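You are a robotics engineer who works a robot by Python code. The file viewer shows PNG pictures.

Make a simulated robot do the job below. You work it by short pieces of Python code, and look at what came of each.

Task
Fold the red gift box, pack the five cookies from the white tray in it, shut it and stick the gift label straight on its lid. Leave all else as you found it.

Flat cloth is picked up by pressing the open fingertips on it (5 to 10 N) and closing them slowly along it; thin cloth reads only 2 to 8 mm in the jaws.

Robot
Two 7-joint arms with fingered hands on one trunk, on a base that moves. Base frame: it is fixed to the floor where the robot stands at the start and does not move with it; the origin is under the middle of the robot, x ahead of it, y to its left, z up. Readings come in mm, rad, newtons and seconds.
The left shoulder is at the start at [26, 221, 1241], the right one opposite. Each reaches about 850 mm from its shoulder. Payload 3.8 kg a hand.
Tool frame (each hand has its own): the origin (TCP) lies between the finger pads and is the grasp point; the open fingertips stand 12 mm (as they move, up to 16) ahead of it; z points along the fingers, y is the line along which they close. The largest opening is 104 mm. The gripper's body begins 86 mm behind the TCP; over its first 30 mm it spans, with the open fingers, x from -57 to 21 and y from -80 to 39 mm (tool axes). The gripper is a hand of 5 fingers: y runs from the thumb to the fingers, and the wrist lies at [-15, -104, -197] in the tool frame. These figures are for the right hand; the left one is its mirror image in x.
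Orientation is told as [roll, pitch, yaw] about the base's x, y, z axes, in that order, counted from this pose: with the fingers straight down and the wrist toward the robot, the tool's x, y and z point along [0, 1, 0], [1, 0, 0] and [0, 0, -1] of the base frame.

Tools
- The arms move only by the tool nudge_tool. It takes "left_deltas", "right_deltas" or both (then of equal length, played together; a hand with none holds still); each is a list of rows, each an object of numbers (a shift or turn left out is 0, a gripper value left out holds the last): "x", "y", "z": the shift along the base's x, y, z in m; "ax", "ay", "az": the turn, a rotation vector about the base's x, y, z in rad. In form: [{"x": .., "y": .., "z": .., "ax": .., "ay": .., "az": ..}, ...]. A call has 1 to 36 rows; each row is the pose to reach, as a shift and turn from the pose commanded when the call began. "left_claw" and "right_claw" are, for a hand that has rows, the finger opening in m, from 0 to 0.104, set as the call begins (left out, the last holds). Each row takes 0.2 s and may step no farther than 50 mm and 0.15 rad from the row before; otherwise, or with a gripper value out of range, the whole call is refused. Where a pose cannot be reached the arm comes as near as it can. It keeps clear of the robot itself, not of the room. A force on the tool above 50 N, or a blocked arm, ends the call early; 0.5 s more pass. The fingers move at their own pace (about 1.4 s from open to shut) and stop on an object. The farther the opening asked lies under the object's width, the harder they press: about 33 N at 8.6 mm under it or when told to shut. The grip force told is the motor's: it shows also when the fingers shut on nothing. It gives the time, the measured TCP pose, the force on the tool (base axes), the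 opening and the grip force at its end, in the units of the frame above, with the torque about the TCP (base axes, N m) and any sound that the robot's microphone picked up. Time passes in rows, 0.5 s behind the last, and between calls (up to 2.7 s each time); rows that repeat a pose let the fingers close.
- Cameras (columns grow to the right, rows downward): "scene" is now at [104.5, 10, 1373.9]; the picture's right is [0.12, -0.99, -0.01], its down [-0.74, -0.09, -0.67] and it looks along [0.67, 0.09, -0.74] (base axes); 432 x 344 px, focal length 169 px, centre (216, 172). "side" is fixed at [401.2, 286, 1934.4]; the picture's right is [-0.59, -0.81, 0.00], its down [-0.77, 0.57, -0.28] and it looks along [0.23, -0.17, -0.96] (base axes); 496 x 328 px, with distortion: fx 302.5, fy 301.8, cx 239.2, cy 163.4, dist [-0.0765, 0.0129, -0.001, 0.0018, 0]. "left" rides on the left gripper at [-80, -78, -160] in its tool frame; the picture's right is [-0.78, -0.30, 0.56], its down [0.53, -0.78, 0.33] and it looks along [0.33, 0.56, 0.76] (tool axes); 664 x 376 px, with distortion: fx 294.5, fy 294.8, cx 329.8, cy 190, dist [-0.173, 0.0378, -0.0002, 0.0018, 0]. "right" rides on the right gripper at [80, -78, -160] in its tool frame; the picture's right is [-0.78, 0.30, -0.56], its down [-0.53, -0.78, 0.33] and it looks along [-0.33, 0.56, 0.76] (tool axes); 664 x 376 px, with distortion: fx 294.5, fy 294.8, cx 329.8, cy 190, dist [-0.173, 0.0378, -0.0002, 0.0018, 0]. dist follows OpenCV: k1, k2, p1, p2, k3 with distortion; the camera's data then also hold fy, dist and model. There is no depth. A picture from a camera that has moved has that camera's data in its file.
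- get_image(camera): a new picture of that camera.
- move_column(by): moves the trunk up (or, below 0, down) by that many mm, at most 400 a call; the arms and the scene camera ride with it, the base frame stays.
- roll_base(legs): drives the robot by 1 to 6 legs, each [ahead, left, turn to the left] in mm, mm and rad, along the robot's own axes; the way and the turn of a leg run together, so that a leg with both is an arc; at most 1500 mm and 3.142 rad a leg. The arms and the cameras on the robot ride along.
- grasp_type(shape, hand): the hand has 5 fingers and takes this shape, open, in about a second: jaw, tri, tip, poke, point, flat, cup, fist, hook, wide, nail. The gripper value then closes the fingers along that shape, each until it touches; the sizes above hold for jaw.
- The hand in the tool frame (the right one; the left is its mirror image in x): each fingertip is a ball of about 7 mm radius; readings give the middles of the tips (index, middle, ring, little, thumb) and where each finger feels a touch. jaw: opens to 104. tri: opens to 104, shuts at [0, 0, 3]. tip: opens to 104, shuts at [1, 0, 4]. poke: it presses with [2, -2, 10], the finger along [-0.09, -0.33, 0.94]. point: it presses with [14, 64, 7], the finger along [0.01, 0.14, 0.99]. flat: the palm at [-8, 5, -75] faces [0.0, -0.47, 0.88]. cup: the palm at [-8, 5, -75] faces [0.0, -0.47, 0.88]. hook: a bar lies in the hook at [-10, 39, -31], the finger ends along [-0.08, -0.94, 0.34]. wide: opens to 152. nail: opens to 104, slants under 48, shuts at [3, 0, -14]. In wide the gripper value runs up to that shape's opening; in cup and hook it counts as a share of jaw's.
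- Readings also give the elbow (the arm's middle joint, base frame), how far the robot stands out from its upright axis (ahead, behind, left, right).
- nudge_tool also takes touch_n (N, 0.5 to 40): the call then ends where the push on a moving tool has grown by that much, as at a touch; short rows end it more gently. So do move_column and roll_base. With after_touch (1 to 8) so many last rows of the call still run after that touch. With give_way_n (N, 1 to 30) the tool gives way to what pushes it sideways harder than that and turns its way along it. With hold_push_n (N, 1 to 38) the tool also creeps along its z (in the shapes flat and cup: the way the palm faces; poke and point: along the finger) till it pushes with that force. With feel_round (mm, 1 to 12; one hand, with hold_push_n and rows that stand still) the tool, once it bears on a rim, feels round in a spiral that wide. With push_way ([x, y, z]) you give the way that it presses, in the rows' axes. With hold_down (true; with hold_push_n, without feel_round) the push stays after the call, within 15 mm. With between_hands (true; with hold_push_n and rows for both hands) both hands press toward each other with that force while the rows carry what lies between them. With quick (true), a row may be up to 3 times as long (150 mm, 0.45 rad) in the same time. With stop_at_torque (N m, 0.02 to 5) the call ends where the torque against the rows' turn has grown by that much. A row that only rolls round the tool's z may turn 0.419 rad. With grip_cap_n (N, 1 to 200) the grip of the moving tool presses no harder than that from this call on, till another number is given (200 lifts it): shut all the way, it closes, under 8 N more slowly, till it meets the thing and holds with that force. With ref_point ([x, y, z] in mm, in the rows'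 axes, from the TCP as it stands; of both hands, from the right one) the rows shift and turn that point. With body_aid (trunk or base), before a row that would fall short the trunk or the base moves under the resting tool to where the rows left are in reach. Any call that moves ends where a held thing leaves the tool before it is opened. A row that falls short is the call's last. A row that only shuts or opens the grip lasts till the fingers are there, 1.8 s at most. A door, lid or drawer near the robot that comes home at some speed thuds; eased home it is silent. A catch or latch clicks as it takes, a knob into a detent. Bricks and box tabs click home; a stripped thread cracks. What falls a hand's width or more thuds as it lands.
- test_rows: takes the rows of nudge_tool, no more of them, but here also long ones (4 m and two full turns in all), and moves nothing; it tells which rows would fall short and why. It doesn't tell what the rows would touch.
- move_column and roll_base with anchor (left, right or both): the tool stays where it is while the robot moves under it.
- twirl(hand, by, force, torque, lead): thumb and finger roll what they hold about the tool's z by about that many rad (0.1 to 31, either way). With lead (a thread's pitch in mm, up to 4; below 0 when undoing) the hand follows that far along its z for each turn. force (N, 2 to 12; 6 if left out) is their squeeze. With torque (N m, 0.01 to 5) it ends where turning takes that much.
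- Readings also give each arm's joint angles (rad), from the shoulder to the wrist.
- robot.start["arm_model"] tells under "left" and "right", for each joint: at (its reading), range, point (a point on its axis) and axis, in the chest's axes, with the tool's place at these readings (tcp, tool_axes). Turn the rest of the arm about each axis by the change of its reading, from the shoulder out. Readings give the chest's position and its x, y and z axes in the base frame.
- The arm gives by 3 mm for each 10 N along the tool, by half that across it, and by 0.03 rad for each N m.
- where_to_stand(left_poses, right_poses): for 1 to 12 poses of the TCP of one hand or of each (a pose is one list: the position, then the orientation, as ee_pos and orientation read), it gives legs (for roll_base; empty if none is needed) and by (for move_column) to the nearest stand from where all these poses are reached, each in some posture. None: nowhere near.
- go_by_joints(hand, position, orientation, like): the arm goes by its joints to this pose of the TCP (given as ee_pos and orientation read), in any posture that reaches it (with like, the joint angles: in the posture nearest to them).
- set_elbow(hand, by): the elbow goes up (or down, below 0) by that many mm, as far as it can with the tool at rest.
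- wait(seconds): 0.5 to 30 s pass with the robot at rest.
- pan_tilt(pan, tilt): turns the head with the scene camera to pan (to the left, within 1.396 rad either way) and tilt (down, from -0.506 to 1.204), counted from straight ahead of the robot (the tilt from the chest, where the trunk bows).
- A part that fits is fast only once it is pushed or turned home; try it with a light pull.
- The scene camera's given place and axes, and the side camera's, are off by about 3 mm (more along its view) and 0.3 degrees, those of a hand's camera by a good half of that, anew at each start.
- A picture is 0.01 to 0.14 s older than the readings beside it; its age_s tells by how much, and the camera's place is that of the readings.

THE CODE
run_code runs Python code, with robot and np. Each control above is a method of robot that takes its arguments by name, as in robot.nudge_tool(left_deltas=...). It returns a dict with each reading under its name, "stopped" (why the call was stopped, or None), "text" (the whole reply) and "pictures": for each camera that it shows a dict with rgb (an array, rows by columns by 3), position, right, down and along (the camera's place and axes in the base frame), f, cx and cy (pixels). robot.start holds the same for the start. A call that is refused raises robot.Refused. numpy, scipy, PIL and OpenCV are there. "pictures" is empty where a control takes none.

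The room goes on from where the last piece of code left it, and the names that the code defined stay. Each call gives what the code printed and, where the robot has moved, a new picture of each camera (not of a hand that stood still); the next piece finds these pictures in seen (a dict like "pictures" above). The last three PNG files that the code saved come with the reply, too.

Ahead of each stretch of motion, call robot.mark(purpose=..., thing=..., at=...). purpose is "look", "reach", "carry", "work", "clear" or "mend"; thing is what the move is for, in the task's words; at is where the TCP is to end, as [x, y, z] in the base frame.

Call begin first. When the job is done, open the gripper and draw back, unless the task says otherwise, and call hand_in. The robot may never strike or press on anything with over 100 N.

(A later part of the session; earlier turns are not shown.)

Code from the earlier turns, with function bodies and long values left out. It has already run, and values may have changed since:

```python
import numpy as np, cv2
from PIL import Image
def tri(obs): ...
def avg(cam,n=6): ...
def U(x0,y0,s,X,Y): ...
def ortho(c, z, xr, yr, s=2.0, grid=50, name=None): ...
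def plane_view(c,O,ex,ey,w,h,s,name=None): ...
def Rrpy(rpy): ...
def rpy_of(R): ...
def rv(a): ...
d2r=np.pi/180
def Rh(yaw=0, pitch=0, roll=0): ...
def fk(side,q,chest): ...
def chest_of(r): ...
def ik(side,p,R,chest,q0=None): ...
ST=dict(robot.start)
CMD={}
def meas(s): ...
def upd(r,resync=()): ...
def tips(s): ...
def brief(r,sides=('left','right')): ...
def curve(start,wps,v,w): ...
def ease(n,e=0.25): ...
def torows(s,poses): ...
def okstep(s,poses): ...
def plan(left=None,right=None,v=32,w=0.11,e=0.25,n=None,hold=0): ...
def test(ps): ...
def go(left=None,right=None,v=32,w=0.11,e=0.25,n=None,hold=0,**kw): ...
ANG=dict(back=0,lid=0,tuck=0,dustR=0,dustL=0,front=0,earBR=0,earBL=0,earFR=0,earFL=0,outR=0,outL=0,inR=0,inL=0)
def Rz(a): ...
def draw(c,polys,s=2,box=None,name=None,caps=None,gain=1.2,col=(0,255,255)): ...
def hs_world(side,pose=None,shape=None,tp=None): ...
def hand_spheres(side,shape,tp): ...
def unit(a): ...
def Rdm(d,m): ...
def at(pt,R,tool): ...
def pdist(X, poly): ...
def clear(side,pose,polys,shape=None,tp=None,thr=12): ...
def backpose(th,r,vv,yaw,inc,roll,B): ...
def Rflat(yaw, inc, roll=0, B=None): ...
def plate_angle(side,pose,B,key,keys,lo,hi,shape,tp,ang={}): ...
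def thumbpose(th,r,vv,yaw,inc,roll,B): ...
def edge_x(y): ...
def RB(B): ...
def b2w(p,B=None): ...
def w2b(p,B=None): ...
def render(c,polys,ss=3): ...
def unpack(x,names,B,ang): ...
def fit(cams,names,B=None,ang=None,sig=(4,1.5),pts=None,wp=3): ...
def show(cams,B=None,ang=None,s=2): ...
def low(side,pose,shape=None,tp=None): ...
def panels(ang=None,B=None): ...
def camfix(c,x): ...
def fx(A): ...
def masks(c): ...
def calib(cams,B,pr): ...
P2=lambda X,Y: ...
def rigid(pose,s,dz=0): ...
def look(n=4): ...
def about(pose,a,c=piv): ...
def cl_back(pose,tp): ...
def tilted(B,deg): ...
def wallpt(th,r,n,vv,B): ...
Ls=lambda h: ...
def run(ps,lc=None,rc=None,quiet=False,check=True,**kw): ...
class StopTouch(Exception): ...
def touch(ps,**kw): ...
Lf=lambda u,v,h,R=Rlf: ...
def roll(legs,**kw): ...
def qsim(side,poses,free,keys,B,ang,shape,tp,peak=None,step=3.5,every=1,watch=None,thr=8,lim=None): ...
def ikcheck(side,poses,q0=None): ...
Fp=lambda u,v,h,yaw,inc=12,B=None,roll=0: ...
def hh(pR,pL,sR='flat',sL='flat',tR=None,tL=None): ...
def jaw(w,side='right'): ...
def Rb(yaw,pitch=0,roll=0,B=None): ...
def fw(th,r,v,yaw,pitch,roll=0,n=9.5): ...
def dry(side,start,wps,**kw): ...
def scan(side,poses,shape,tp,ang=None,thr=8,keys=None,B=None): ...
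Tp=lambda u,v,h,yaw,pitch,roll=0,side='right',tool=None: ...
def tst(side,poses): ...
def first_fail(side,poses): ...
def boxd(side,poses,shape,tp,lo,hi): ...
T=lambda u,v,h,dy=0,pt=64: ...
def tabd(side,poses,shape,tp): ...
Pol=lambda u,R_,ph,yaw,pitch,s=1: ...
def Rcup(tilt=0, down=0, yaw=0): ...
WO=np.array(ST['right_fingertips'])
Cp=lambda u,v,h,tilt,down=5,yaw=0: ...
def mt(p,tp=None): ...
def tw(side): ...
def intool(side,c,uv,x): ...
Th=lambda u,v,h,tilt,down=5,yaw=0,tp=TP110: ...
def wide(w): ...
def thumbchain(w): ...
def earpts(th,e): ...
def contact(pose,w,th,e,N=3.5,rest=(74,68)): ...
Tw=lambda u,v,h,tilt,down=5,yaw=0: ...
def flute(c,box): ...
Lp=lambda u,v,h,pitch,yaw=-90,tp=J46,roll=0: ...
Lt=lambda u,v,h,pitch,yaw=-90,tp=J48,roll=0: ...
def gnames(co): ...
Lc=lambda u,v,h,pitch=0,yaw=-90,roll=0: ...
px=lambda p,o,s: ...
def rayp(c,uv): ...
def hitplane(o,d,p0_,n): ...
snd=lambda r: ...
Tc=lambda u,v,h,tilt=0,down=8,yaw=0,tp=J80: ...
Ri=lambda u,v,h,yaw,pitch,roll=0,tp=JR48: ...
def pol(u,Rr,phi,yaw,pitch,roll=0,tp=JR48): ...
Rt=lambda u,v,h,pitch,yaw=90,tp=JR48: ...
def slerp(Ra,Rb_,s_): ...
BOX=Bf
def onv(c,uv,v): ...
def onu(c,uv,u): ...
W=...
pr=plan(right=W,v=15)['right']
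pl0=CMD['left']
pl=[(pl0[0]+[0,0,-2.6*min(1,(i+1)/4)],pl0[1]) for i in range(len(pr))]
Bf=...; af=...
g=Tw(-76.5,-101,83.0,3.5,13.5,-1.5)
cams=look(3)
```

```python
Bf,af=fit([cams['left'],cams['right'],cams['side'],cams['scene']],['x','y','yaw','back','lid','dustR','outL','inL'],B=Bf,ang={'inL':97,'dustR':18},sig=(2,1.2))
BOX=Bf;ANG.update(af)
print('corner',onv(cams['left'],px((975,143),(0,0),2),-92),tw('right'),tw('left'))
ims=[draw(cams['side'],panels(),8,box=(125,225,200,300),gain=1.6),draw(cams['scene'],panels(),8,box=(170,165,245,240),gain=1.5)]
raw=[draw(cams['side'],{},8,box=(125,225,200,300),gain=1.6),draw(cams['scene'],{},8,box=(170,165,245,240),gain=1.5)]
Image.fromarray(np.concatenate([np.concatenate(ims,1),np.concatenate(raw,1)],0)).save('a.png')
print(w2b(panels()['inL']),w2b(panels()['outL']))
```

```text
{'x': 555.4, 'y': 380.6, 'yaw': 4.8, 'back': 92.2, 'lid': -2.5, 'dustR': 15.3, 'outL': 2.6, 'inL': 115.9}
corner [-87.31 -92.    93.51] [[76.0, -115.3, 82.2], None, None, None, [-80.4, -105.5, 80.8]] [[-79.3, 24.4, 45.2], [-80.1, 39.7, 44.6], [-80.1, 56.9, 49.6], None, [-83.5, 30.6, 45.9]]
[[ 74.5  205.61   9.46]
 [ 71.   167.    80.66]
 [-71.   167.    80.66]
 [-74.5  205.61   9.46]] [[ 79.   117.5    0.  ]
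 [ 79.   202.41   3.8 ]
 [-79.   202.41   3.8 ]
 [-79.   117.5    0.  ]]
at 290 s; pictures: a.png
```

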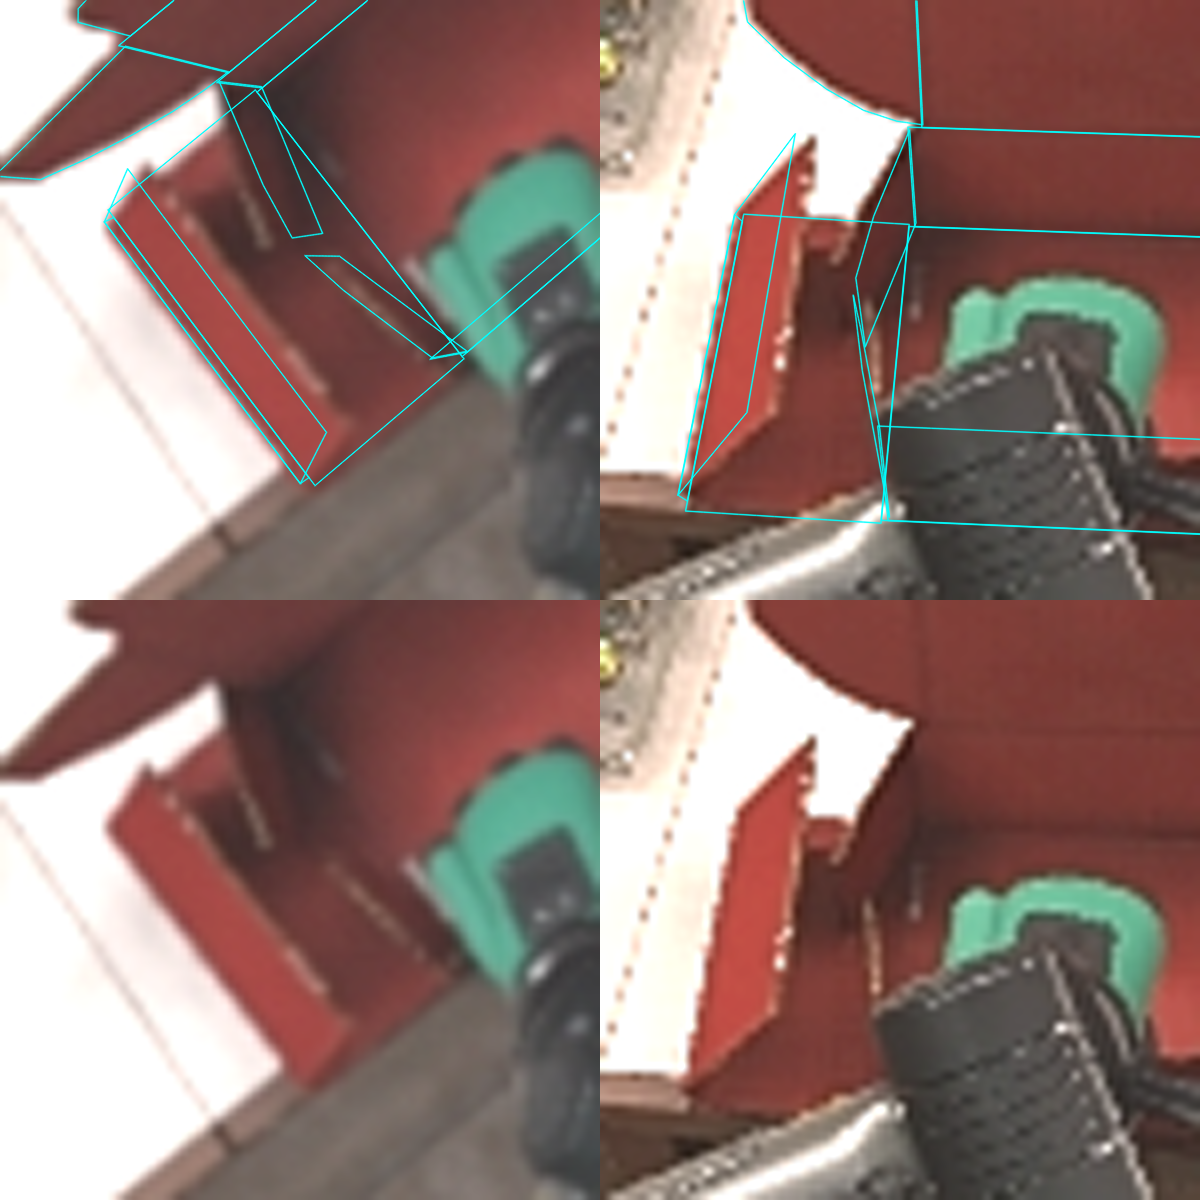

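```python
BOX={'c':np.array([553.2,379.8,803.3]),'yaw':5.3*d2r};ANG.update(back=88.5,lid=2,front=89)
cams=look(8)
Bf,af=fit([cams['left'],cams['right'],cams['side'],cams['scene']],['x','y','yaw','back','outL','inL','earBL'],B=BOX,ang={'inL':120,'outL':6,'earBL':62},sig=(1.5,1.0))
an={**af,'earFL':78}
ims=[draw(cams['side'],panels(an,Bf),8,box=(125,225,200,300),gain=2.2),draw(cams['scene'],panels(an,Bf),8,box=(170,165,245,240),gain=2)]
raw=[draw(cams['side'],{},8,box=(125,225,200,300),gain=2.2),draw(cams['scene'],{},8,box=(170,165,245,240),gain=2)]
Image.fromarray(np.concatenate([np.concatenate(ims,1),np.concatenate(raw,1)],0)).save('a.png')
a=draw(cams['right'],panels(an,Bf),5,box=(140,190,290,376),gain=3.5);b=draw(cams['right'],{},5,box=(140,190,290,376),gain=3.5)
Image.fromarray(np.concatenate([a,b],1)).save('b.png')
```

```text
{'x': 553.3, 'y': 380.7, 'yaw': 5.2, 'back': 88.5, 'outL': 5.6, 'inL': 117.3, 'earBL': 62.9}
at 290 s; pictures: a.png, b.png
```

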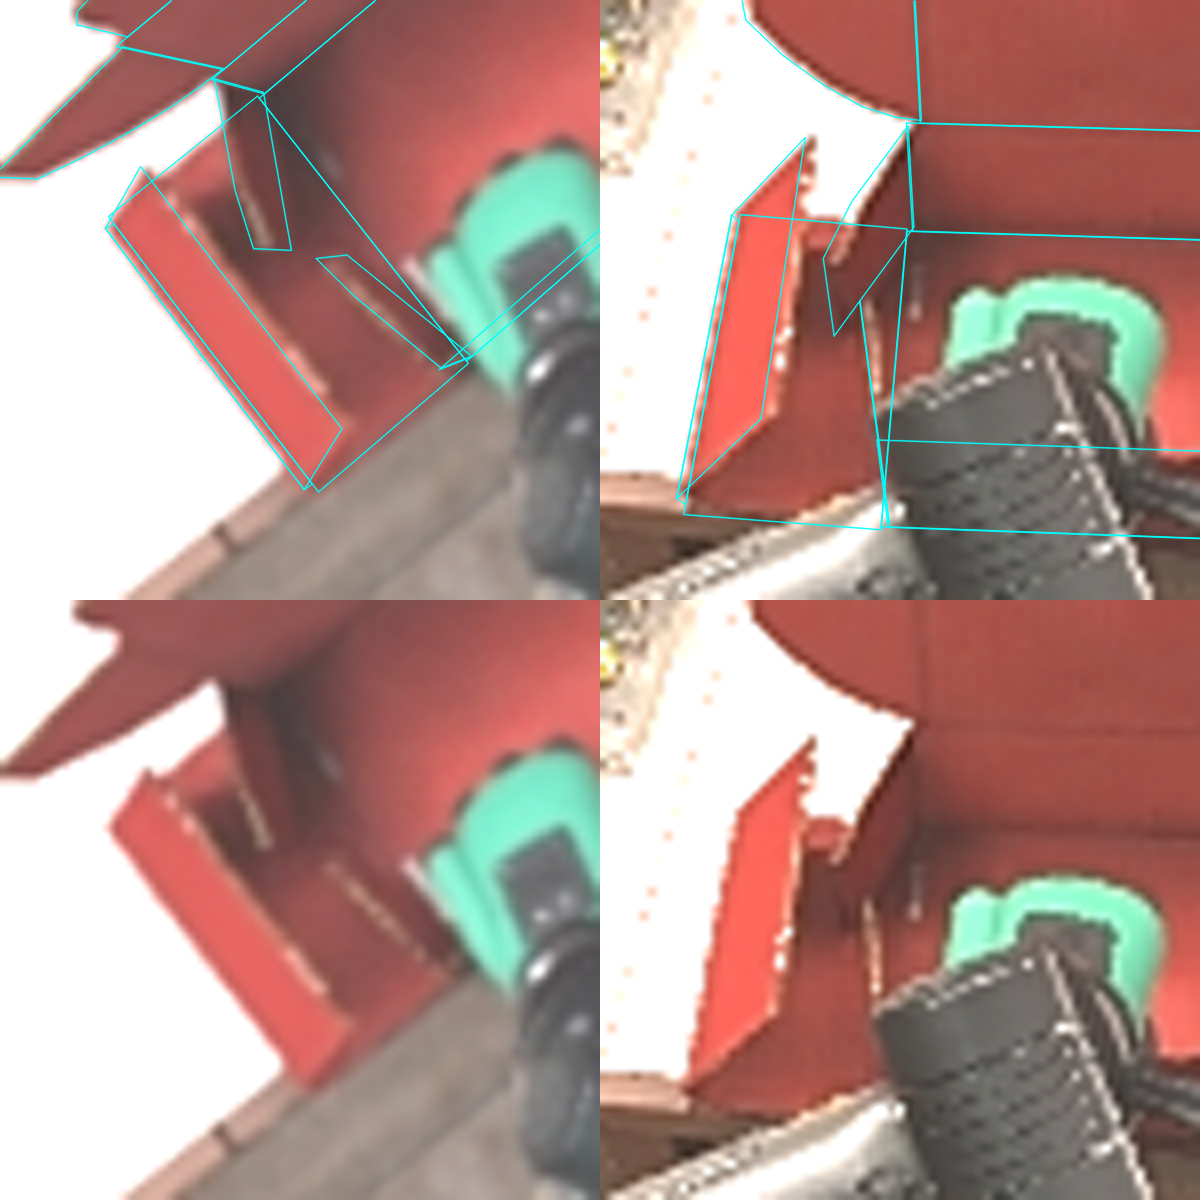

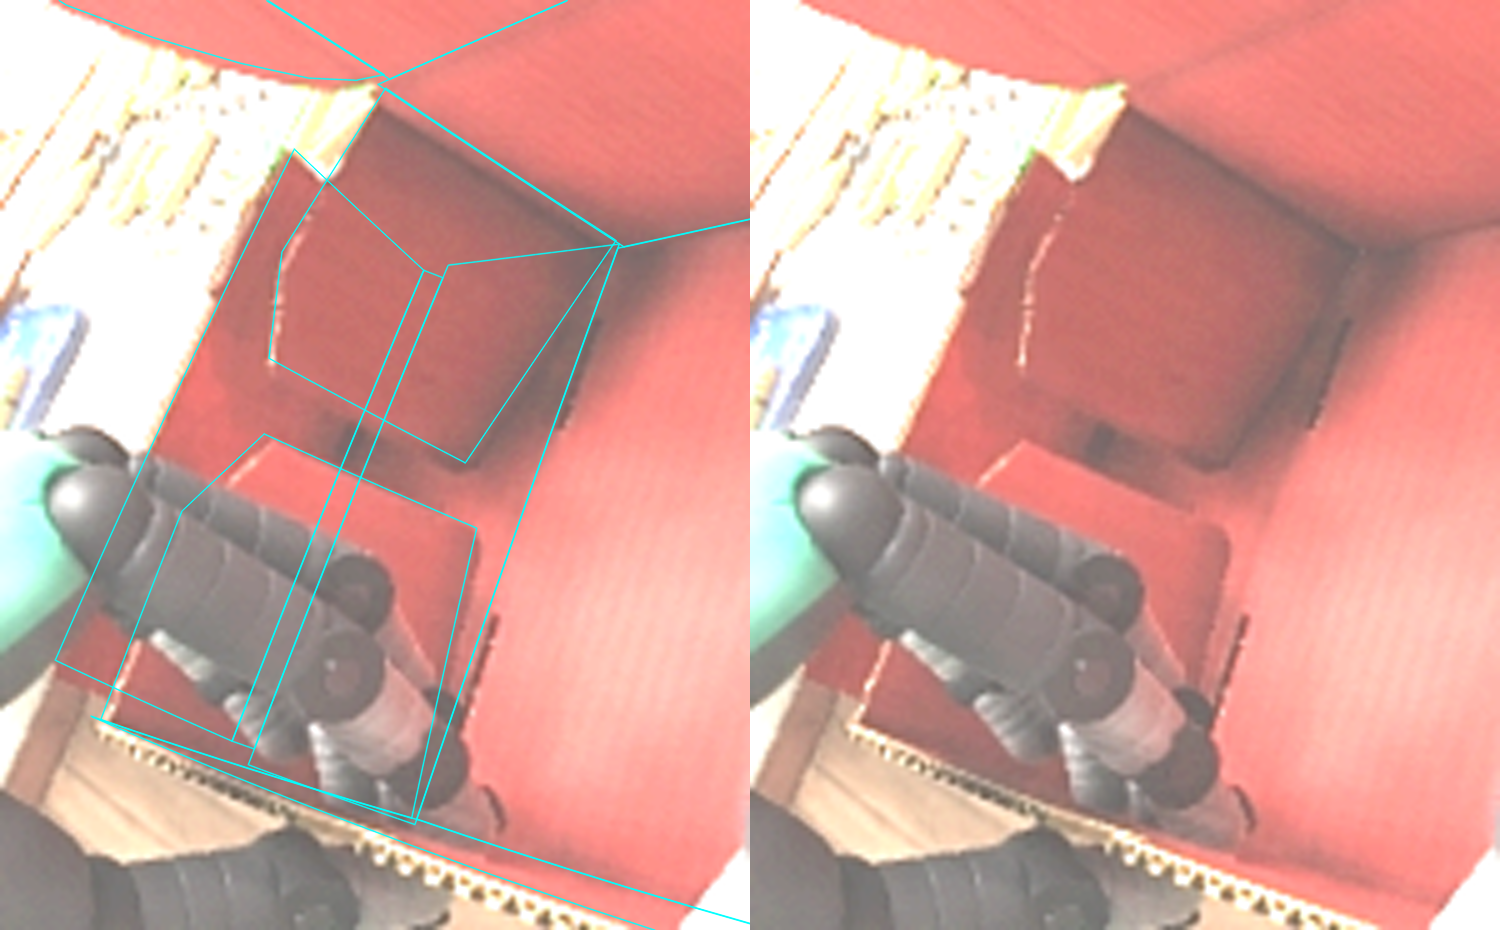

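```python
BOX={'c':np.array([553.3,380.2,803.3]),'yaw':5.2*d2r};ANG.update(back=88.5,lid=2,front=89,outL=6,inL=120,earBL=65,earFL=80,dustR=17)
J104=jaw(104,'left');print(J104)
Lf=lambda u,v,h,pitch,yaw=-90,tp=J104,roll=0:at(b2w([u,v,h]),Rb(yaw,pitch,roll),tp[1])   # middle finger
p0,R0_=CMD['left']
A=Lf(21,146,106,10)
w=[(p0+[0,0,8],R0_),(p0+[0,2,62],R0_),Lc(-55,100,124,3,-42),Lc(-10,175,112,8,-78),A]
ps=plan(left=w,v=30)
P=[(p0+[0,0,2],R0_),(p0+[0,0,4],R0_)]+ps['left'];P[2]=(P[2][0]*[1,1,0]+[0,0,max(P[2][0][2],p0[2]+9)],P[2][1])
print(len(P),tst('left',P));print([np.round(w2b(p[0])).tolist() for p in P])
scan('left',P,'jaw',[jaw(min(104,15*i),'left') for i in range(len(P))],thr=9)
print('hh',min(hh(meas('right'),p,'wide','jaw',WO,J104)[0] for p in P))
Q=[Lf(21,146,90,10),Lf(21,145,73,11),Lf(21,128,72,20),Lt(10,214,8.5,32,tp=J104),Lt(8,203,11,38,tp=J104),Lt(6,190,23,44,tp=J104),Lt(4,174,43,46,tp=J104),Lt(2,150,62,46,tp=J104),Lt(0,128,70,46,tp=J104)]
print(tst('left',Q))
for q in Q: print(mt(q,J104)[[1,2,4]].tolist(),clear('left',q,{k:v for k,v in panels().items() if k in('lid','dustL','tuck','back')},'jaw',J104,25),tabd('left',[q],'jaw',J104))
```

```text
[[ -6.  59.   3.]
 [ 11.  59.   4.]
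 [ 28.  60.   0.]
 [ 43.  57. -19.]
 [ -0. -60.   2.]]
20 ok
[[-77.0, 31.0, 46.0], [-77.0, 31.0, 48.0], [-77.0, 31.0, 56.0], [-77.0, 31.0, 75.0], [-77.0, 32.0, 98.0], [-77.0, 34.0, 109.0], [-75.0, 42.0, 115.0], [-70.0, 56.0, 119.0], [-65.0, 73.0, 122.0], [-59.0, 89.0, 124.0], [-54.0, 103.0, 124.0], [-47.0, 116.0, 123.0], [-40.0, 129.0, 122.0], [-32.0, 141.0, 120.0], [-24.0, 154.0, 117.0], [-15.0, 168.0, 114.0], [-7.0, 180.0, 111.0], [0.0, 190.0, 106.0], [6.0, 199.0, 103.0], [10.0, 205.0, 100.0]]
   left 0 {'front': (-0.7, 9)}
   left 1 {'front': (6.7, 69)}
hh 103
ok
[[21.0, 146.0, 90.0], [38.0, 145.7, 94.1], [10.0, 263.5, 71.3]] {'dustL': (12.6, 47)} 65.5
[[21.0, 145.0, 73.0], [38.0, 144.8, 77.1], [10.0, 262.2, 52.3]] {'dustL': (14.2, 47)} 46.5
[[21.0, 128.0, 72.0], [38.0, 128.4, 76.1], [10.0, 240.5, 33.2]] {'dustL': (13.5, 47)} 27.4
[[21.0, 112.0, 69.9], [38.0, 113.3, 73.8], [10.0, 214.0, 8.5]] {'back': (22.0, 54), 'lid': (24.8, 54), 'dustL': (14.6, 48)} 2.7
[[19.0, 108.0, 82.7], [36.0, 109.7, 86.5], [8.0, 203.0, 11.0]] {'dustL': (15.4, 47)} 5.2
[[17.0, 103.0, 104.2], [34.0, 105.1, 107.8], [6.0, 190.0, 23.0]] {'dustL': (16.0, 46)} 17.2
[[15.0, 89.9, 127.2], [32.0, 92.1, 130.7], [4.0, 174.0, 43.0]] {'lid': (24.6, 53), 'dustL': (11.4, 55)} 37.2
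[[13.0, 65.9, 146.2], [30.0, 68.1, 149.7], [2.0, 150.0, 62.0]] {'lid': (23.1, 50), 'dustL': (13.2, 55)} 56.2
[[11.0, 43.9, 154.2], [28.0, 46.1, 157.7], [0.0, 128.0, 70.0]] {'lid': (22.4, 47), 'dustL': (15.1, 55)} 64.2
at 290 s; pictures: scene, side
```

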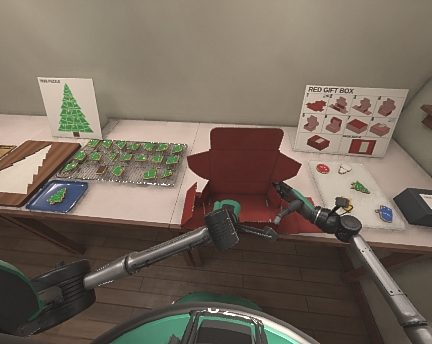

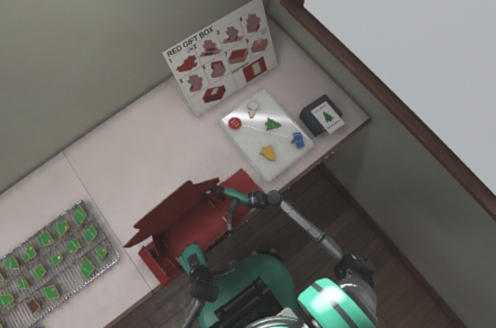

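```python
pr0=CMD['right'];PR=[(pr0[0]+[0,0,-0.8],pr0[1])]*len(P)
robot.mark(purpose='reach',thing='red gift box (left side flap)',at=A[0].round().tolist())
r=run({'left':P,'right':PR},lc=104,grip_cap_n=200)
print(tw('right'))
cams=look(4)
Bf,af=fit([cams['left'],cams['right'],cams['side'],cams['scene']],['x','y','yaw','back','outL','inL'],sig=(2,1.0))
show(cams,Bf,af)
```

```text
t 294.6 stopped: None
  left pos [544.4 585.  904.1] rpy [-0.001, -0.175, -1.476] F [0.3, 0.5, 0.7] M [0.01, 0.0, 0.02] w 97.7 g 0.2 cmd-meas [ 0.3   0.06 -1.11]
  right pos [564.7 288.3 878.9] rpy [1.338, 0.075, 0.042] F [0.3, -1.5, 6.2] M [-0.14, 0.58, 0.09] w 151.3 g 0.1 cmd-meas [-1.87 -0.52 -1.96]
   | right_touch: [[6.2, 72.9, -20.0], -, -, -, [-5.0, -82.9, -14.1]]
   | left joints allow a turn about the tool's z of: [2.443, -3.491]
   | right joints allow a turn about the tool's z of: [2.967, -1.571]
[[75.6, -114.1, 80.8], None, None, None, [-80.4, -103.4, 80.2]]
{'x': 552.3, 'y': 378.6, 'yaw': 5.1, 'back': 88.7, 'outL': 4.4, 'inL': 119.1}
at 296 s; pictures: scene, left, side, left_o.png, right_o.png, fixed_o.png
```

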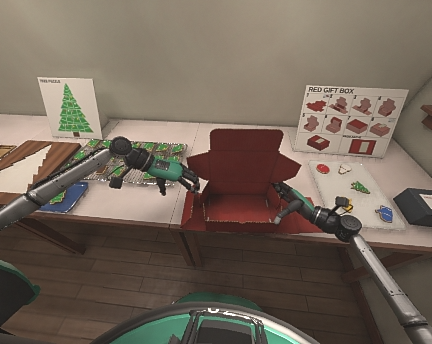

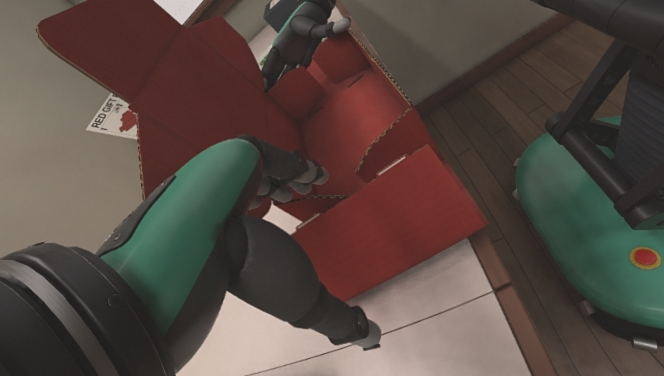

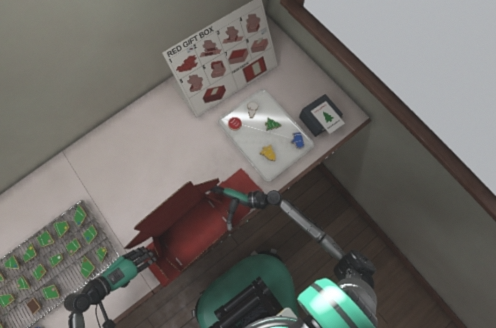

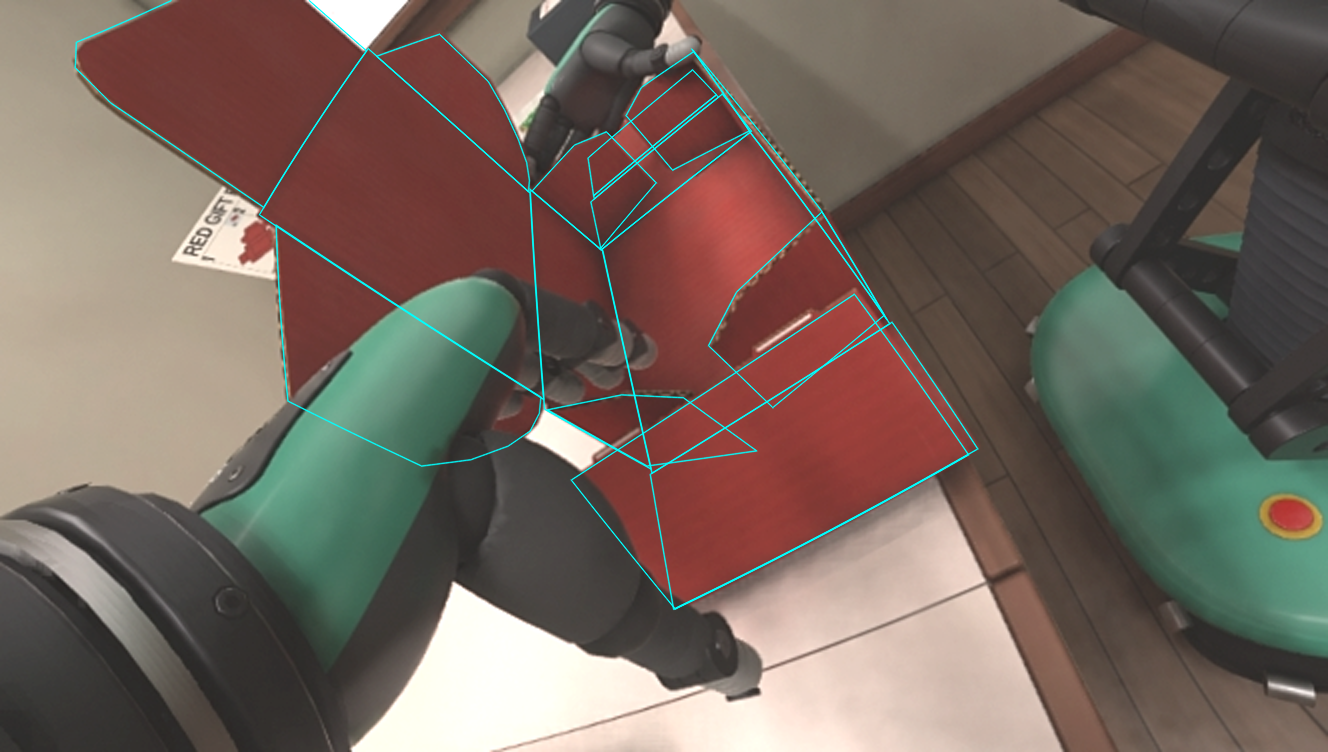

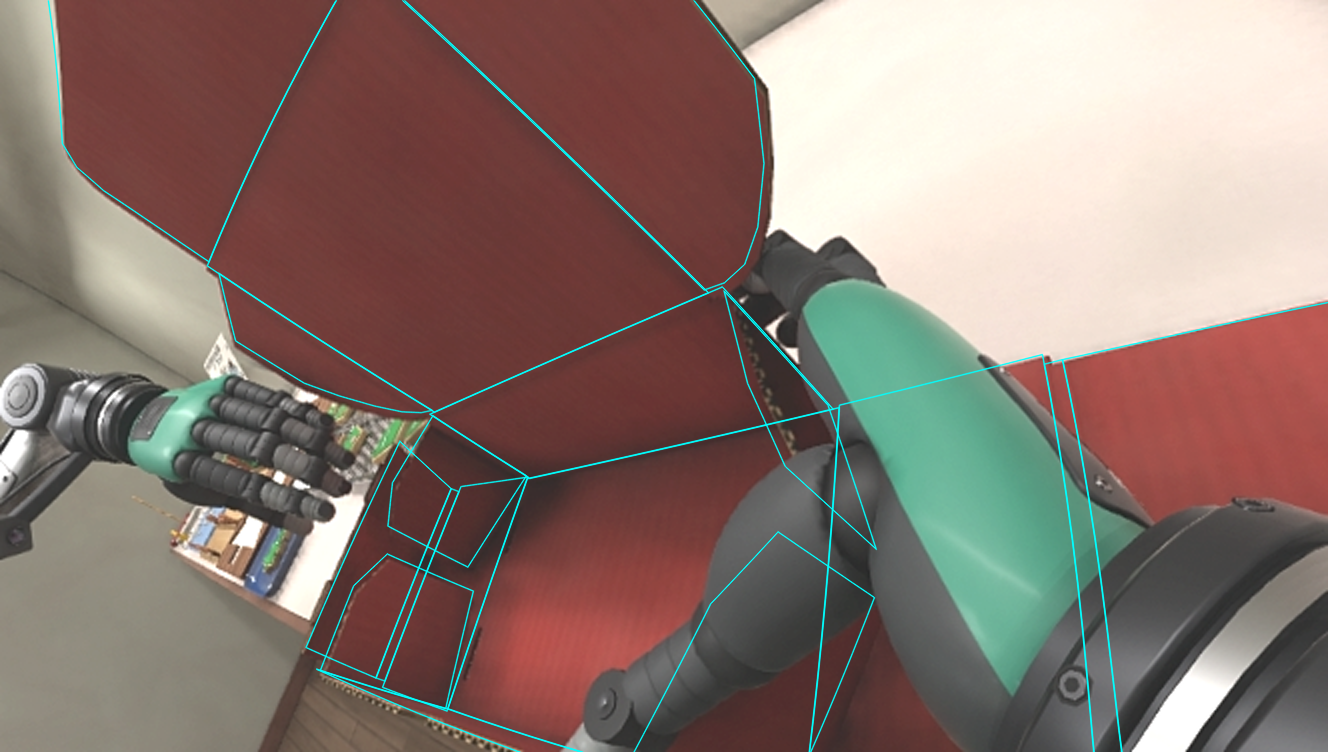

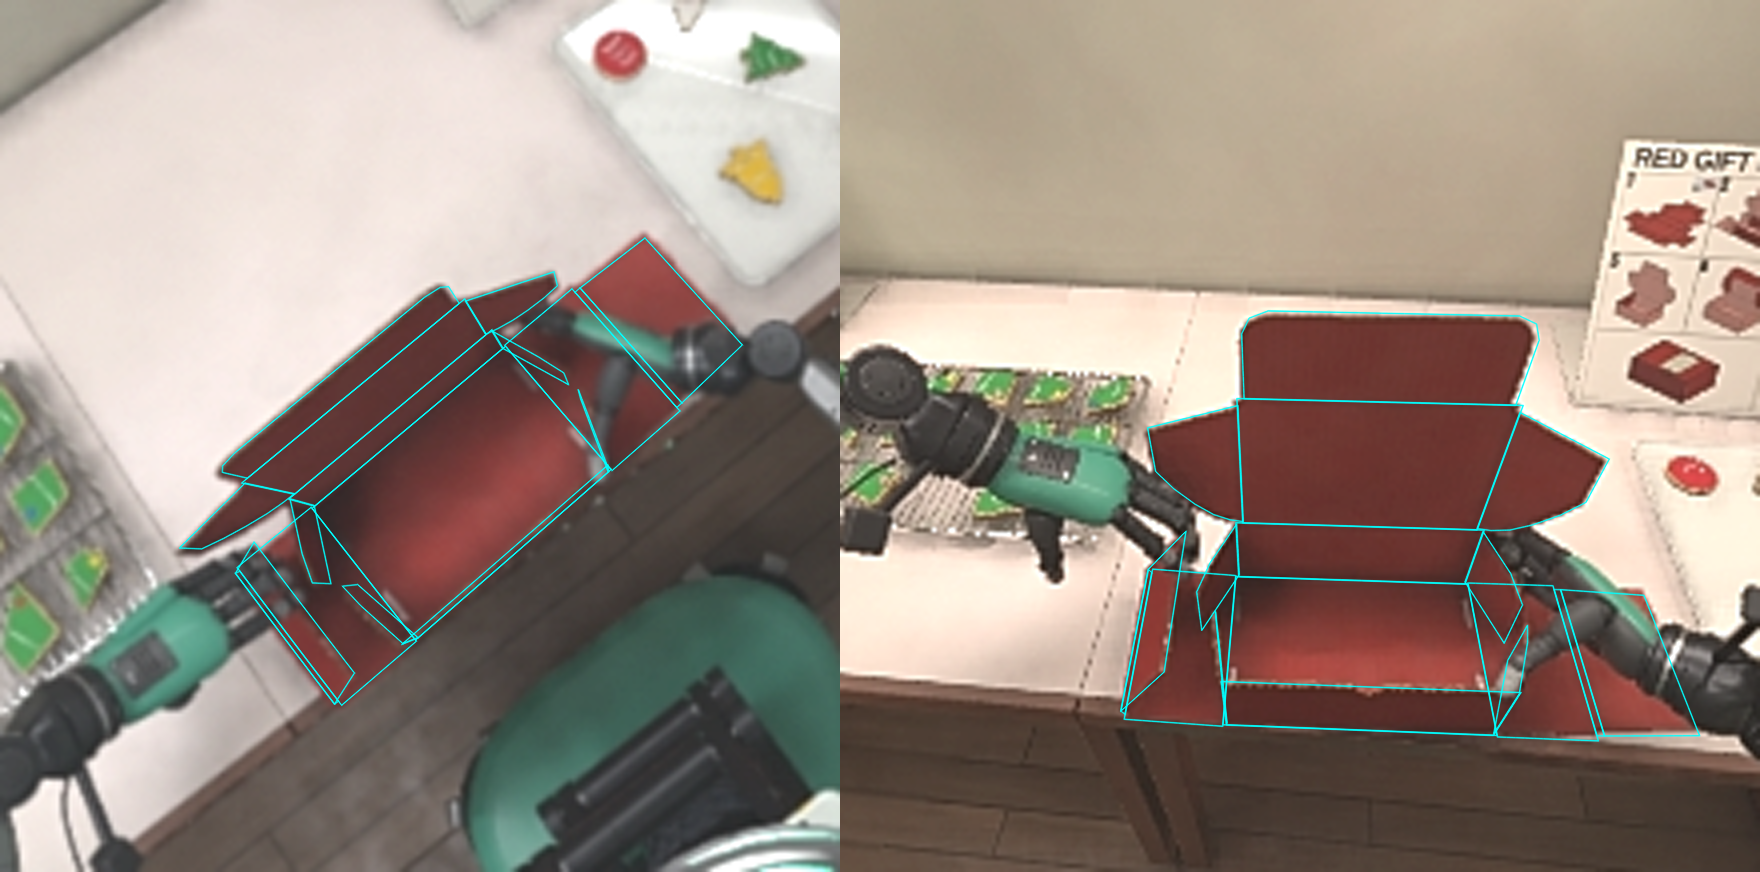

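```python
BOX=Bf;ANG.update(af)
cl,cr=cams['left'],cams['right']
a=draw(cl,panels(),6,box=(270,130,450,250),gain=1.8);Image.fromarray(a).save('a.png')
a=draw(cr,panels(),5,box=(130,190,280,350),gain=3.0);Image.fromarray(a).save('b.png')
print(w2b(panels()['inL']),w2b(panels()['earBL']))
for nm,p,u in[('in corner',(857,289),-71),('tab',(811,314),-55),('tab2',(757,348),-25),('tabB',(595,457),55),('ear tip',(692,392),10)]:
    print(nm,onu(cl,px(p,(0,0),2),u))
```

```text
[[ 74.5  205.1   12.39]
 [ 71.   160.37  79.92]
 [-71.   160.37  79.92]
 [-74.5  205.1   12.39]] [[ 77.78 113.8    3.5 ]
 [ 11.19 144.86   5.05]
 [ 12.65 144.86  68.03]
 [ 35.61 134.3   80.5 ]
 [ 79.61 113.8   81.98]]
in corner [-71.   271.93 202.38]
tab [-55.   168.65  92.83]
tab2 [-25.   139.51  62.75]
tabB [ 55.   157.84  81.3 ]
ear tip [ 10.   140.44  63.28]
at 296 s; pictures: a.png, b.png
```

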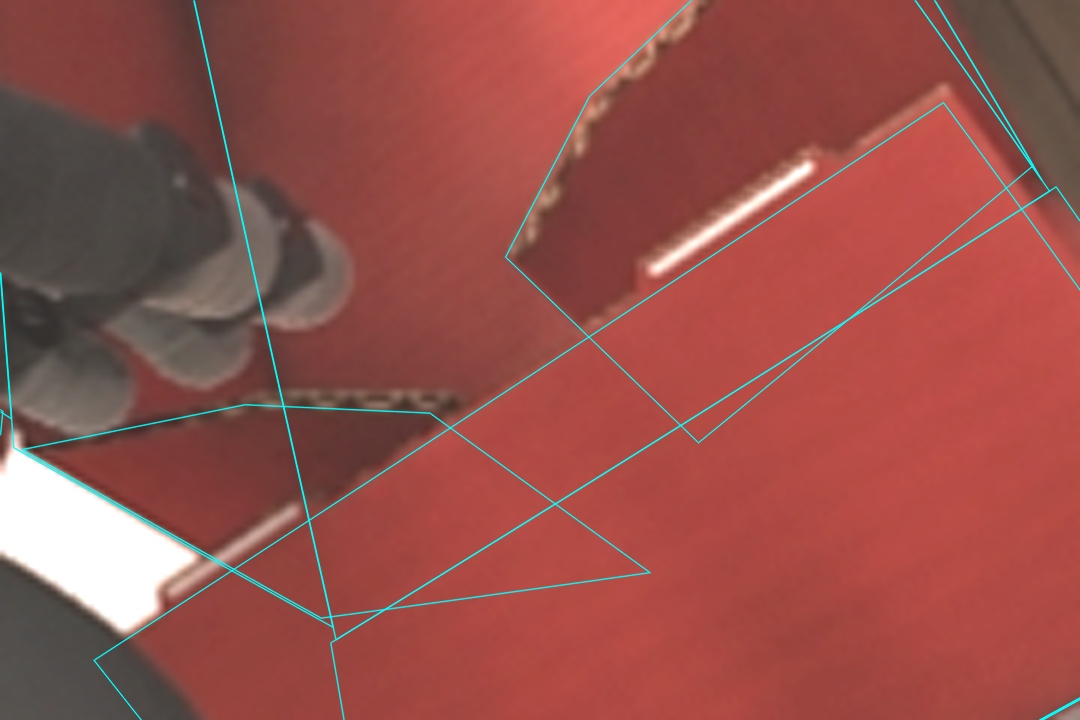

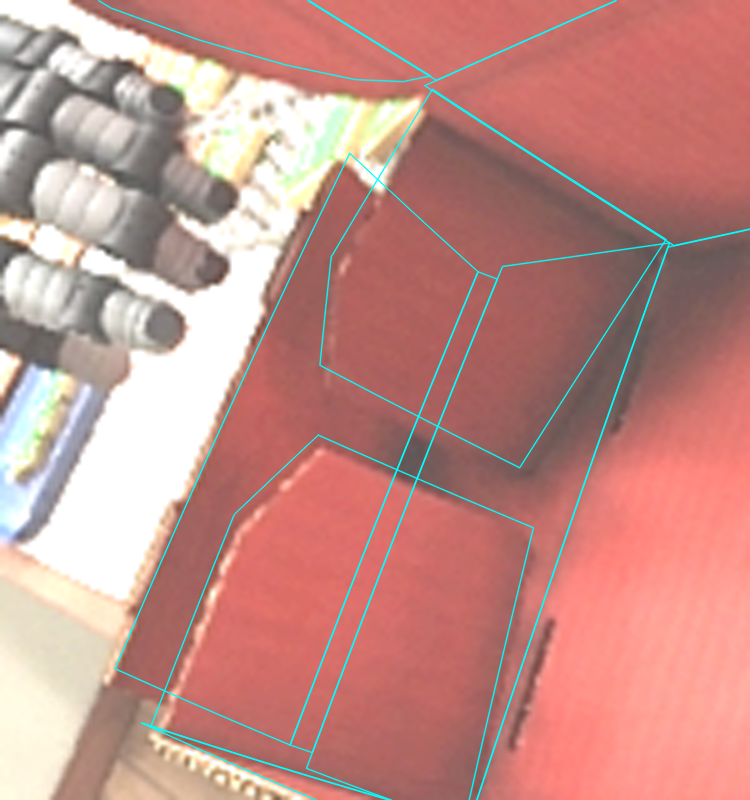

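```python
Q=[Lf(21,146,90,10),Lf(21,145,73,11),Lf(21,130,70.5,19),Lt(10,215,9,31.5,tp=J104)]
robot.mark(purpose='work',thing='red gift box (left side: ear in, roll the flap)',at=Q[-1][0].round().tolist())
r=run(plan(left=Q,v=14,w=0.08),lc=104)
print(tw('left'),mt(meas('left'),ST['left_fingertips']),ST['right_ft_force'])
cams=look(4)
Bf,af=fit([cams['left'],cams['right'],cams['side'],cams['scene']],['x','y','yaw','back','outL','inL'],ang={'earBL':100,'outL':10},sig=(2,1.0))
show(cams,Bf,af)
```

```text
t 298.9 stopped: None
  left pos [547.  545.5 846. ] rpy [0.001, -0.545, -1.479] F [-0.8, 0.4, -0.4] M [-0.01, 0.0, -0.01] w 97.4 g 0.1 cmd-meas [ 0.71 -1.76 -0.64]
   | left_touch: [-, -, [32.3, 63.4, 7.2], -, -]
   | right_touch: [[6.6, 73.7, -20.3], -, -, -, [-5.1, -82.3, -15.5]]
   | left joints allow a turn about the tool's z of: [1.92, -0.873]
[None, None, [42.0, 108.9, 69.4], None, None] [[  3.6 116.5  69.5]
 [ 21.8 114.5  71.8]
 [ 37.2 116.6  74. ]
 [ 53.5 128.   88.5]
 [  9.3 216.2   9.9]] [-0.3, -0.1, 7.3]
{'x': 552.3, 'y': 377.8, 'yaw': 5.1, 'back': 88.8, 'outL': 12.4, 'inL': 118.9}
at 300 s; pictures: scene, left, side, left_o.png, right_o.png, fixed_o.png
```

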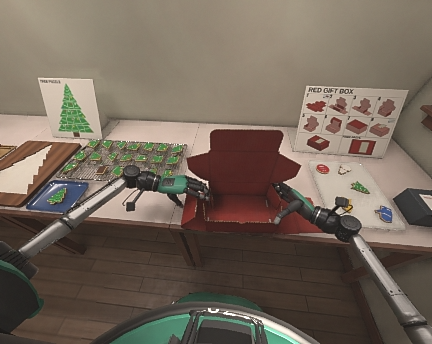

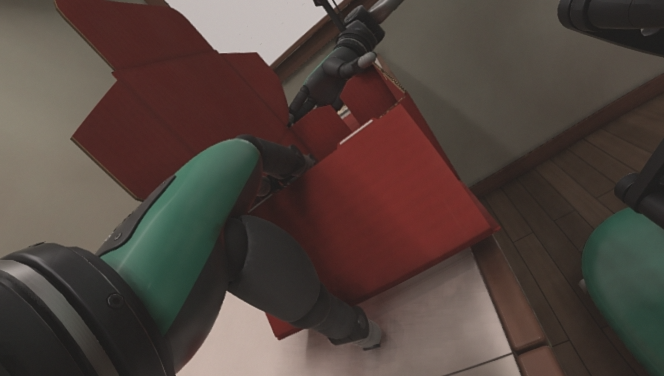

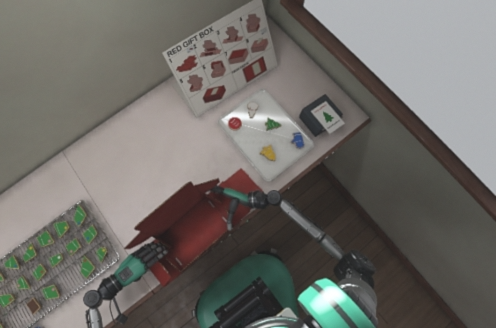

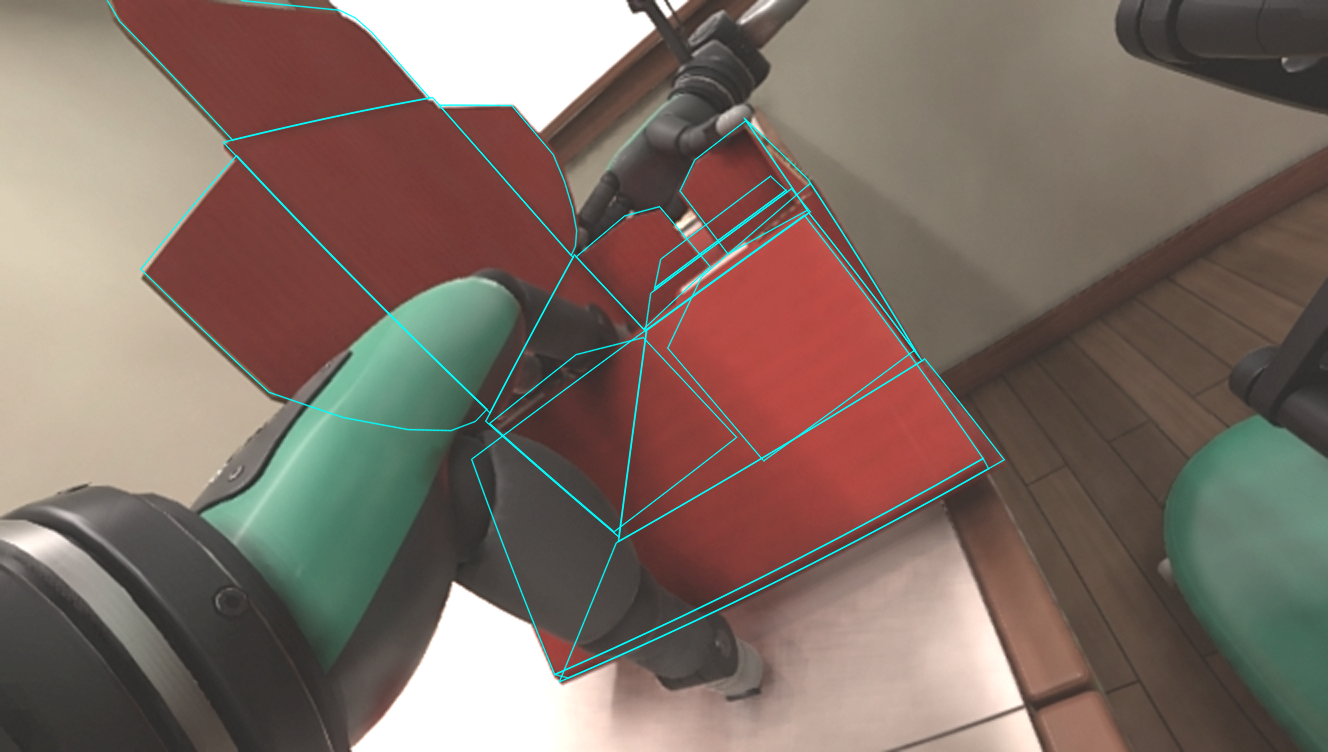

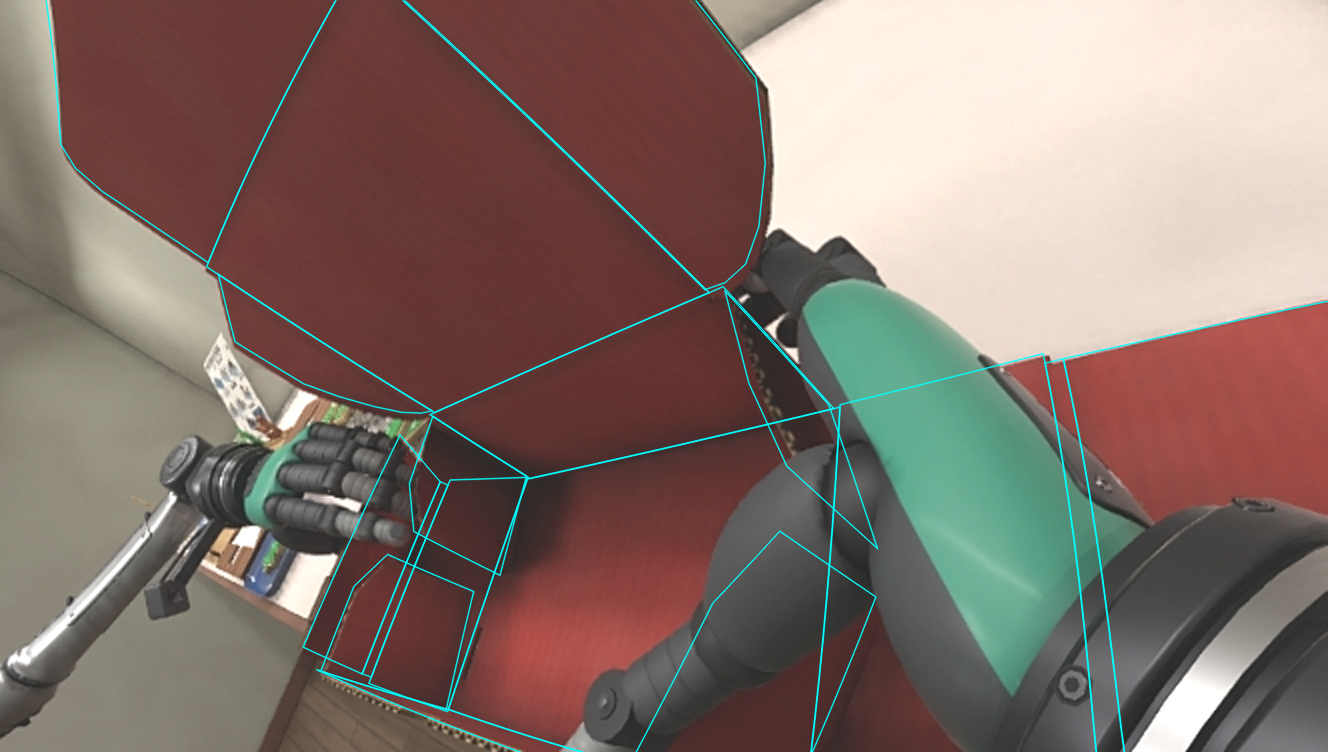

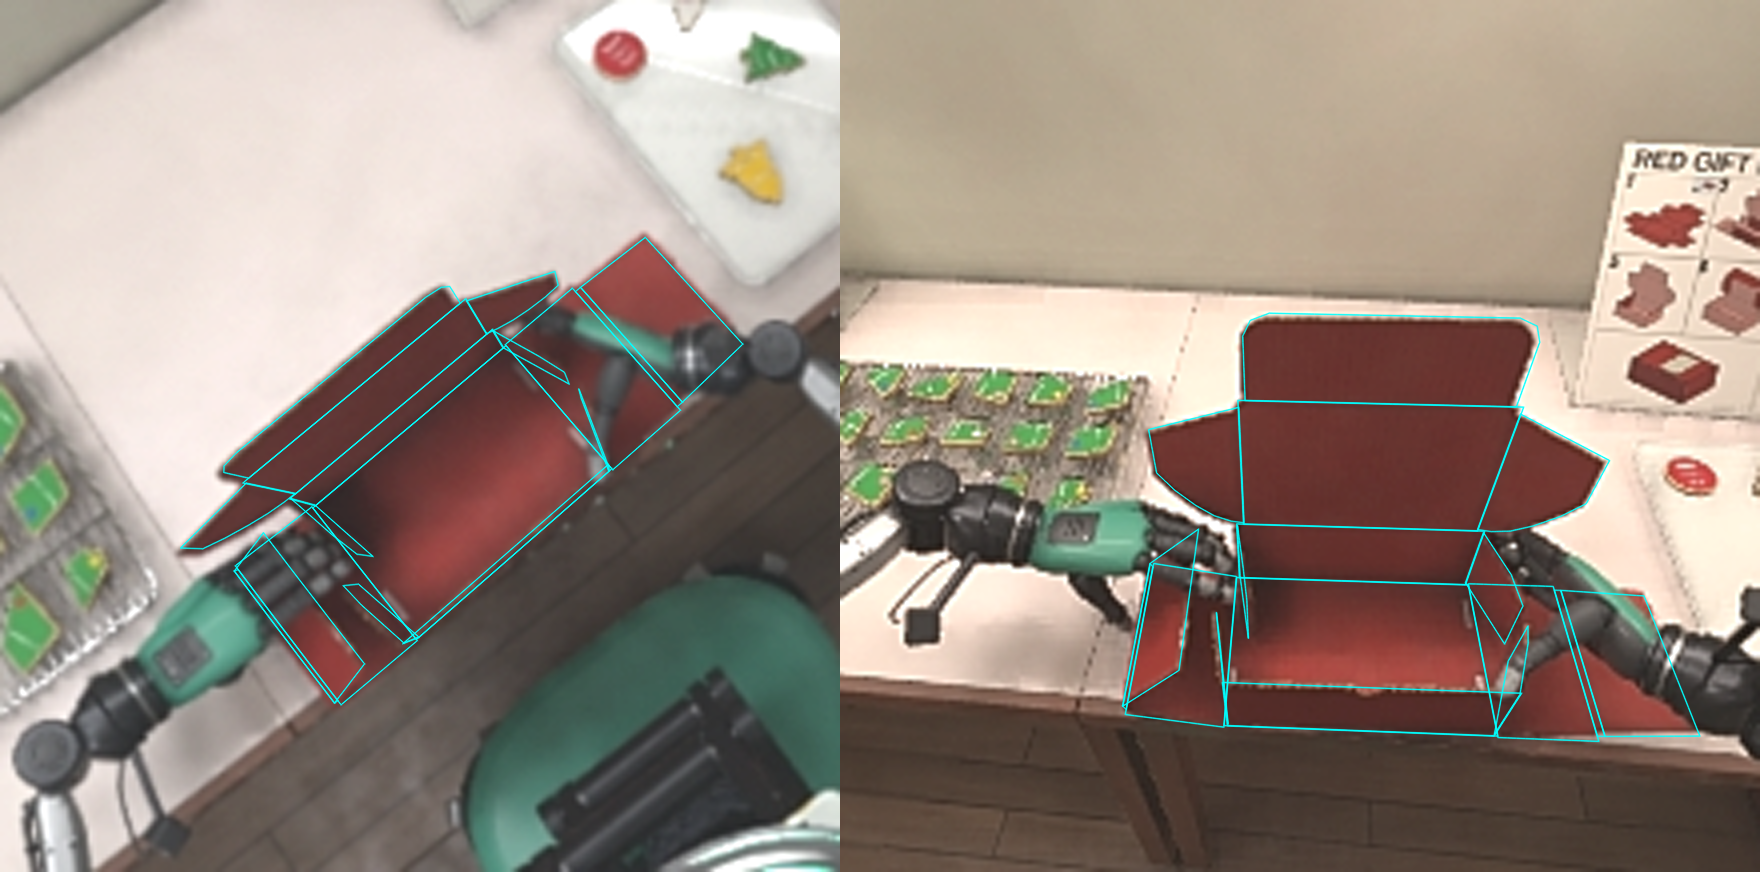

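```python
BOX={'c':np.array([552.3,378.1,803.3]),'yaw':5.1*d2r}
print(ST['left_fingertips'])
Q=[Lt(9,202,10,33,tp=J104),Lt(8,190,19,38,tp=J104),Lt(6,177,39,44,tp=J104),Lt(4,152,61,46,tp=J104),Lt(2,129,70,46,tp=J104)]
r=run(plan(left=Q,v=14,w=0.07))
print(tw('left'),mt(meas('left'),ST['left_fingertips']),ST['right_ft_force'],tw('right'))
cams=look(4)
ANG.update(earBL=90,earFL=90,outL=86,inL=120)
Bf,af=fit([cams['left'],cams['right'],cams['side'],cams['scene']],['x','y','yaw','back','outL','inL'],sig=(2,1.0))
show(cams,Bf,af)
```

```text
[[-6.0, 56.8, 3.1], [12.2, 59.8, 2.2], [27.6, 59.1, -0.7], [43.9, 57.0, -19.0], [0.0, -59.3, 2.4]]
t 302.1 stopped: None
  left pos [545.6 469.2 916.7] rpy [0.003, -0.792, -1.482] F [0.1, 2.1, -0.6] M [0.06, -0.03, -0.01] w 95.9 g 0.0 cmd-meas [ 0.8  -2.51  1.15]
   | left_touch: [-, -, -, -, [-0.5, -55.0, 5.4]]
   | right_touch: [[12.8, 65.7, -37.7], -, -, -, [-6.4, -82.1, -14.9]]
   | left joints allow a turn about the tool's z of: [2.094, -0.873]
[None, None, None, None, [0.9, 126.1, 70.5]] [[ -4.9  49.2 152.8]
 [ 12.2  46.1 153.2]
 [ 27.9  49.  156.4]
 [ 45.3  64.9 167.4]
 [  0.7 133.5  69.8]] [-0.1, -1.1, 7.4] [[69.2, -127.0, 93.4], None, None, None, [-78.9, -102.3, 80.6]]
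{'x': 551.8, 'y': 379.5, 'yaw': 5.5, 'back': 88.8, 'outL': 85.2, 'inL': 153.7}
at 304 s; pictures: scene, left, side, left_o.png, right_o.png, fixed_o.png
```

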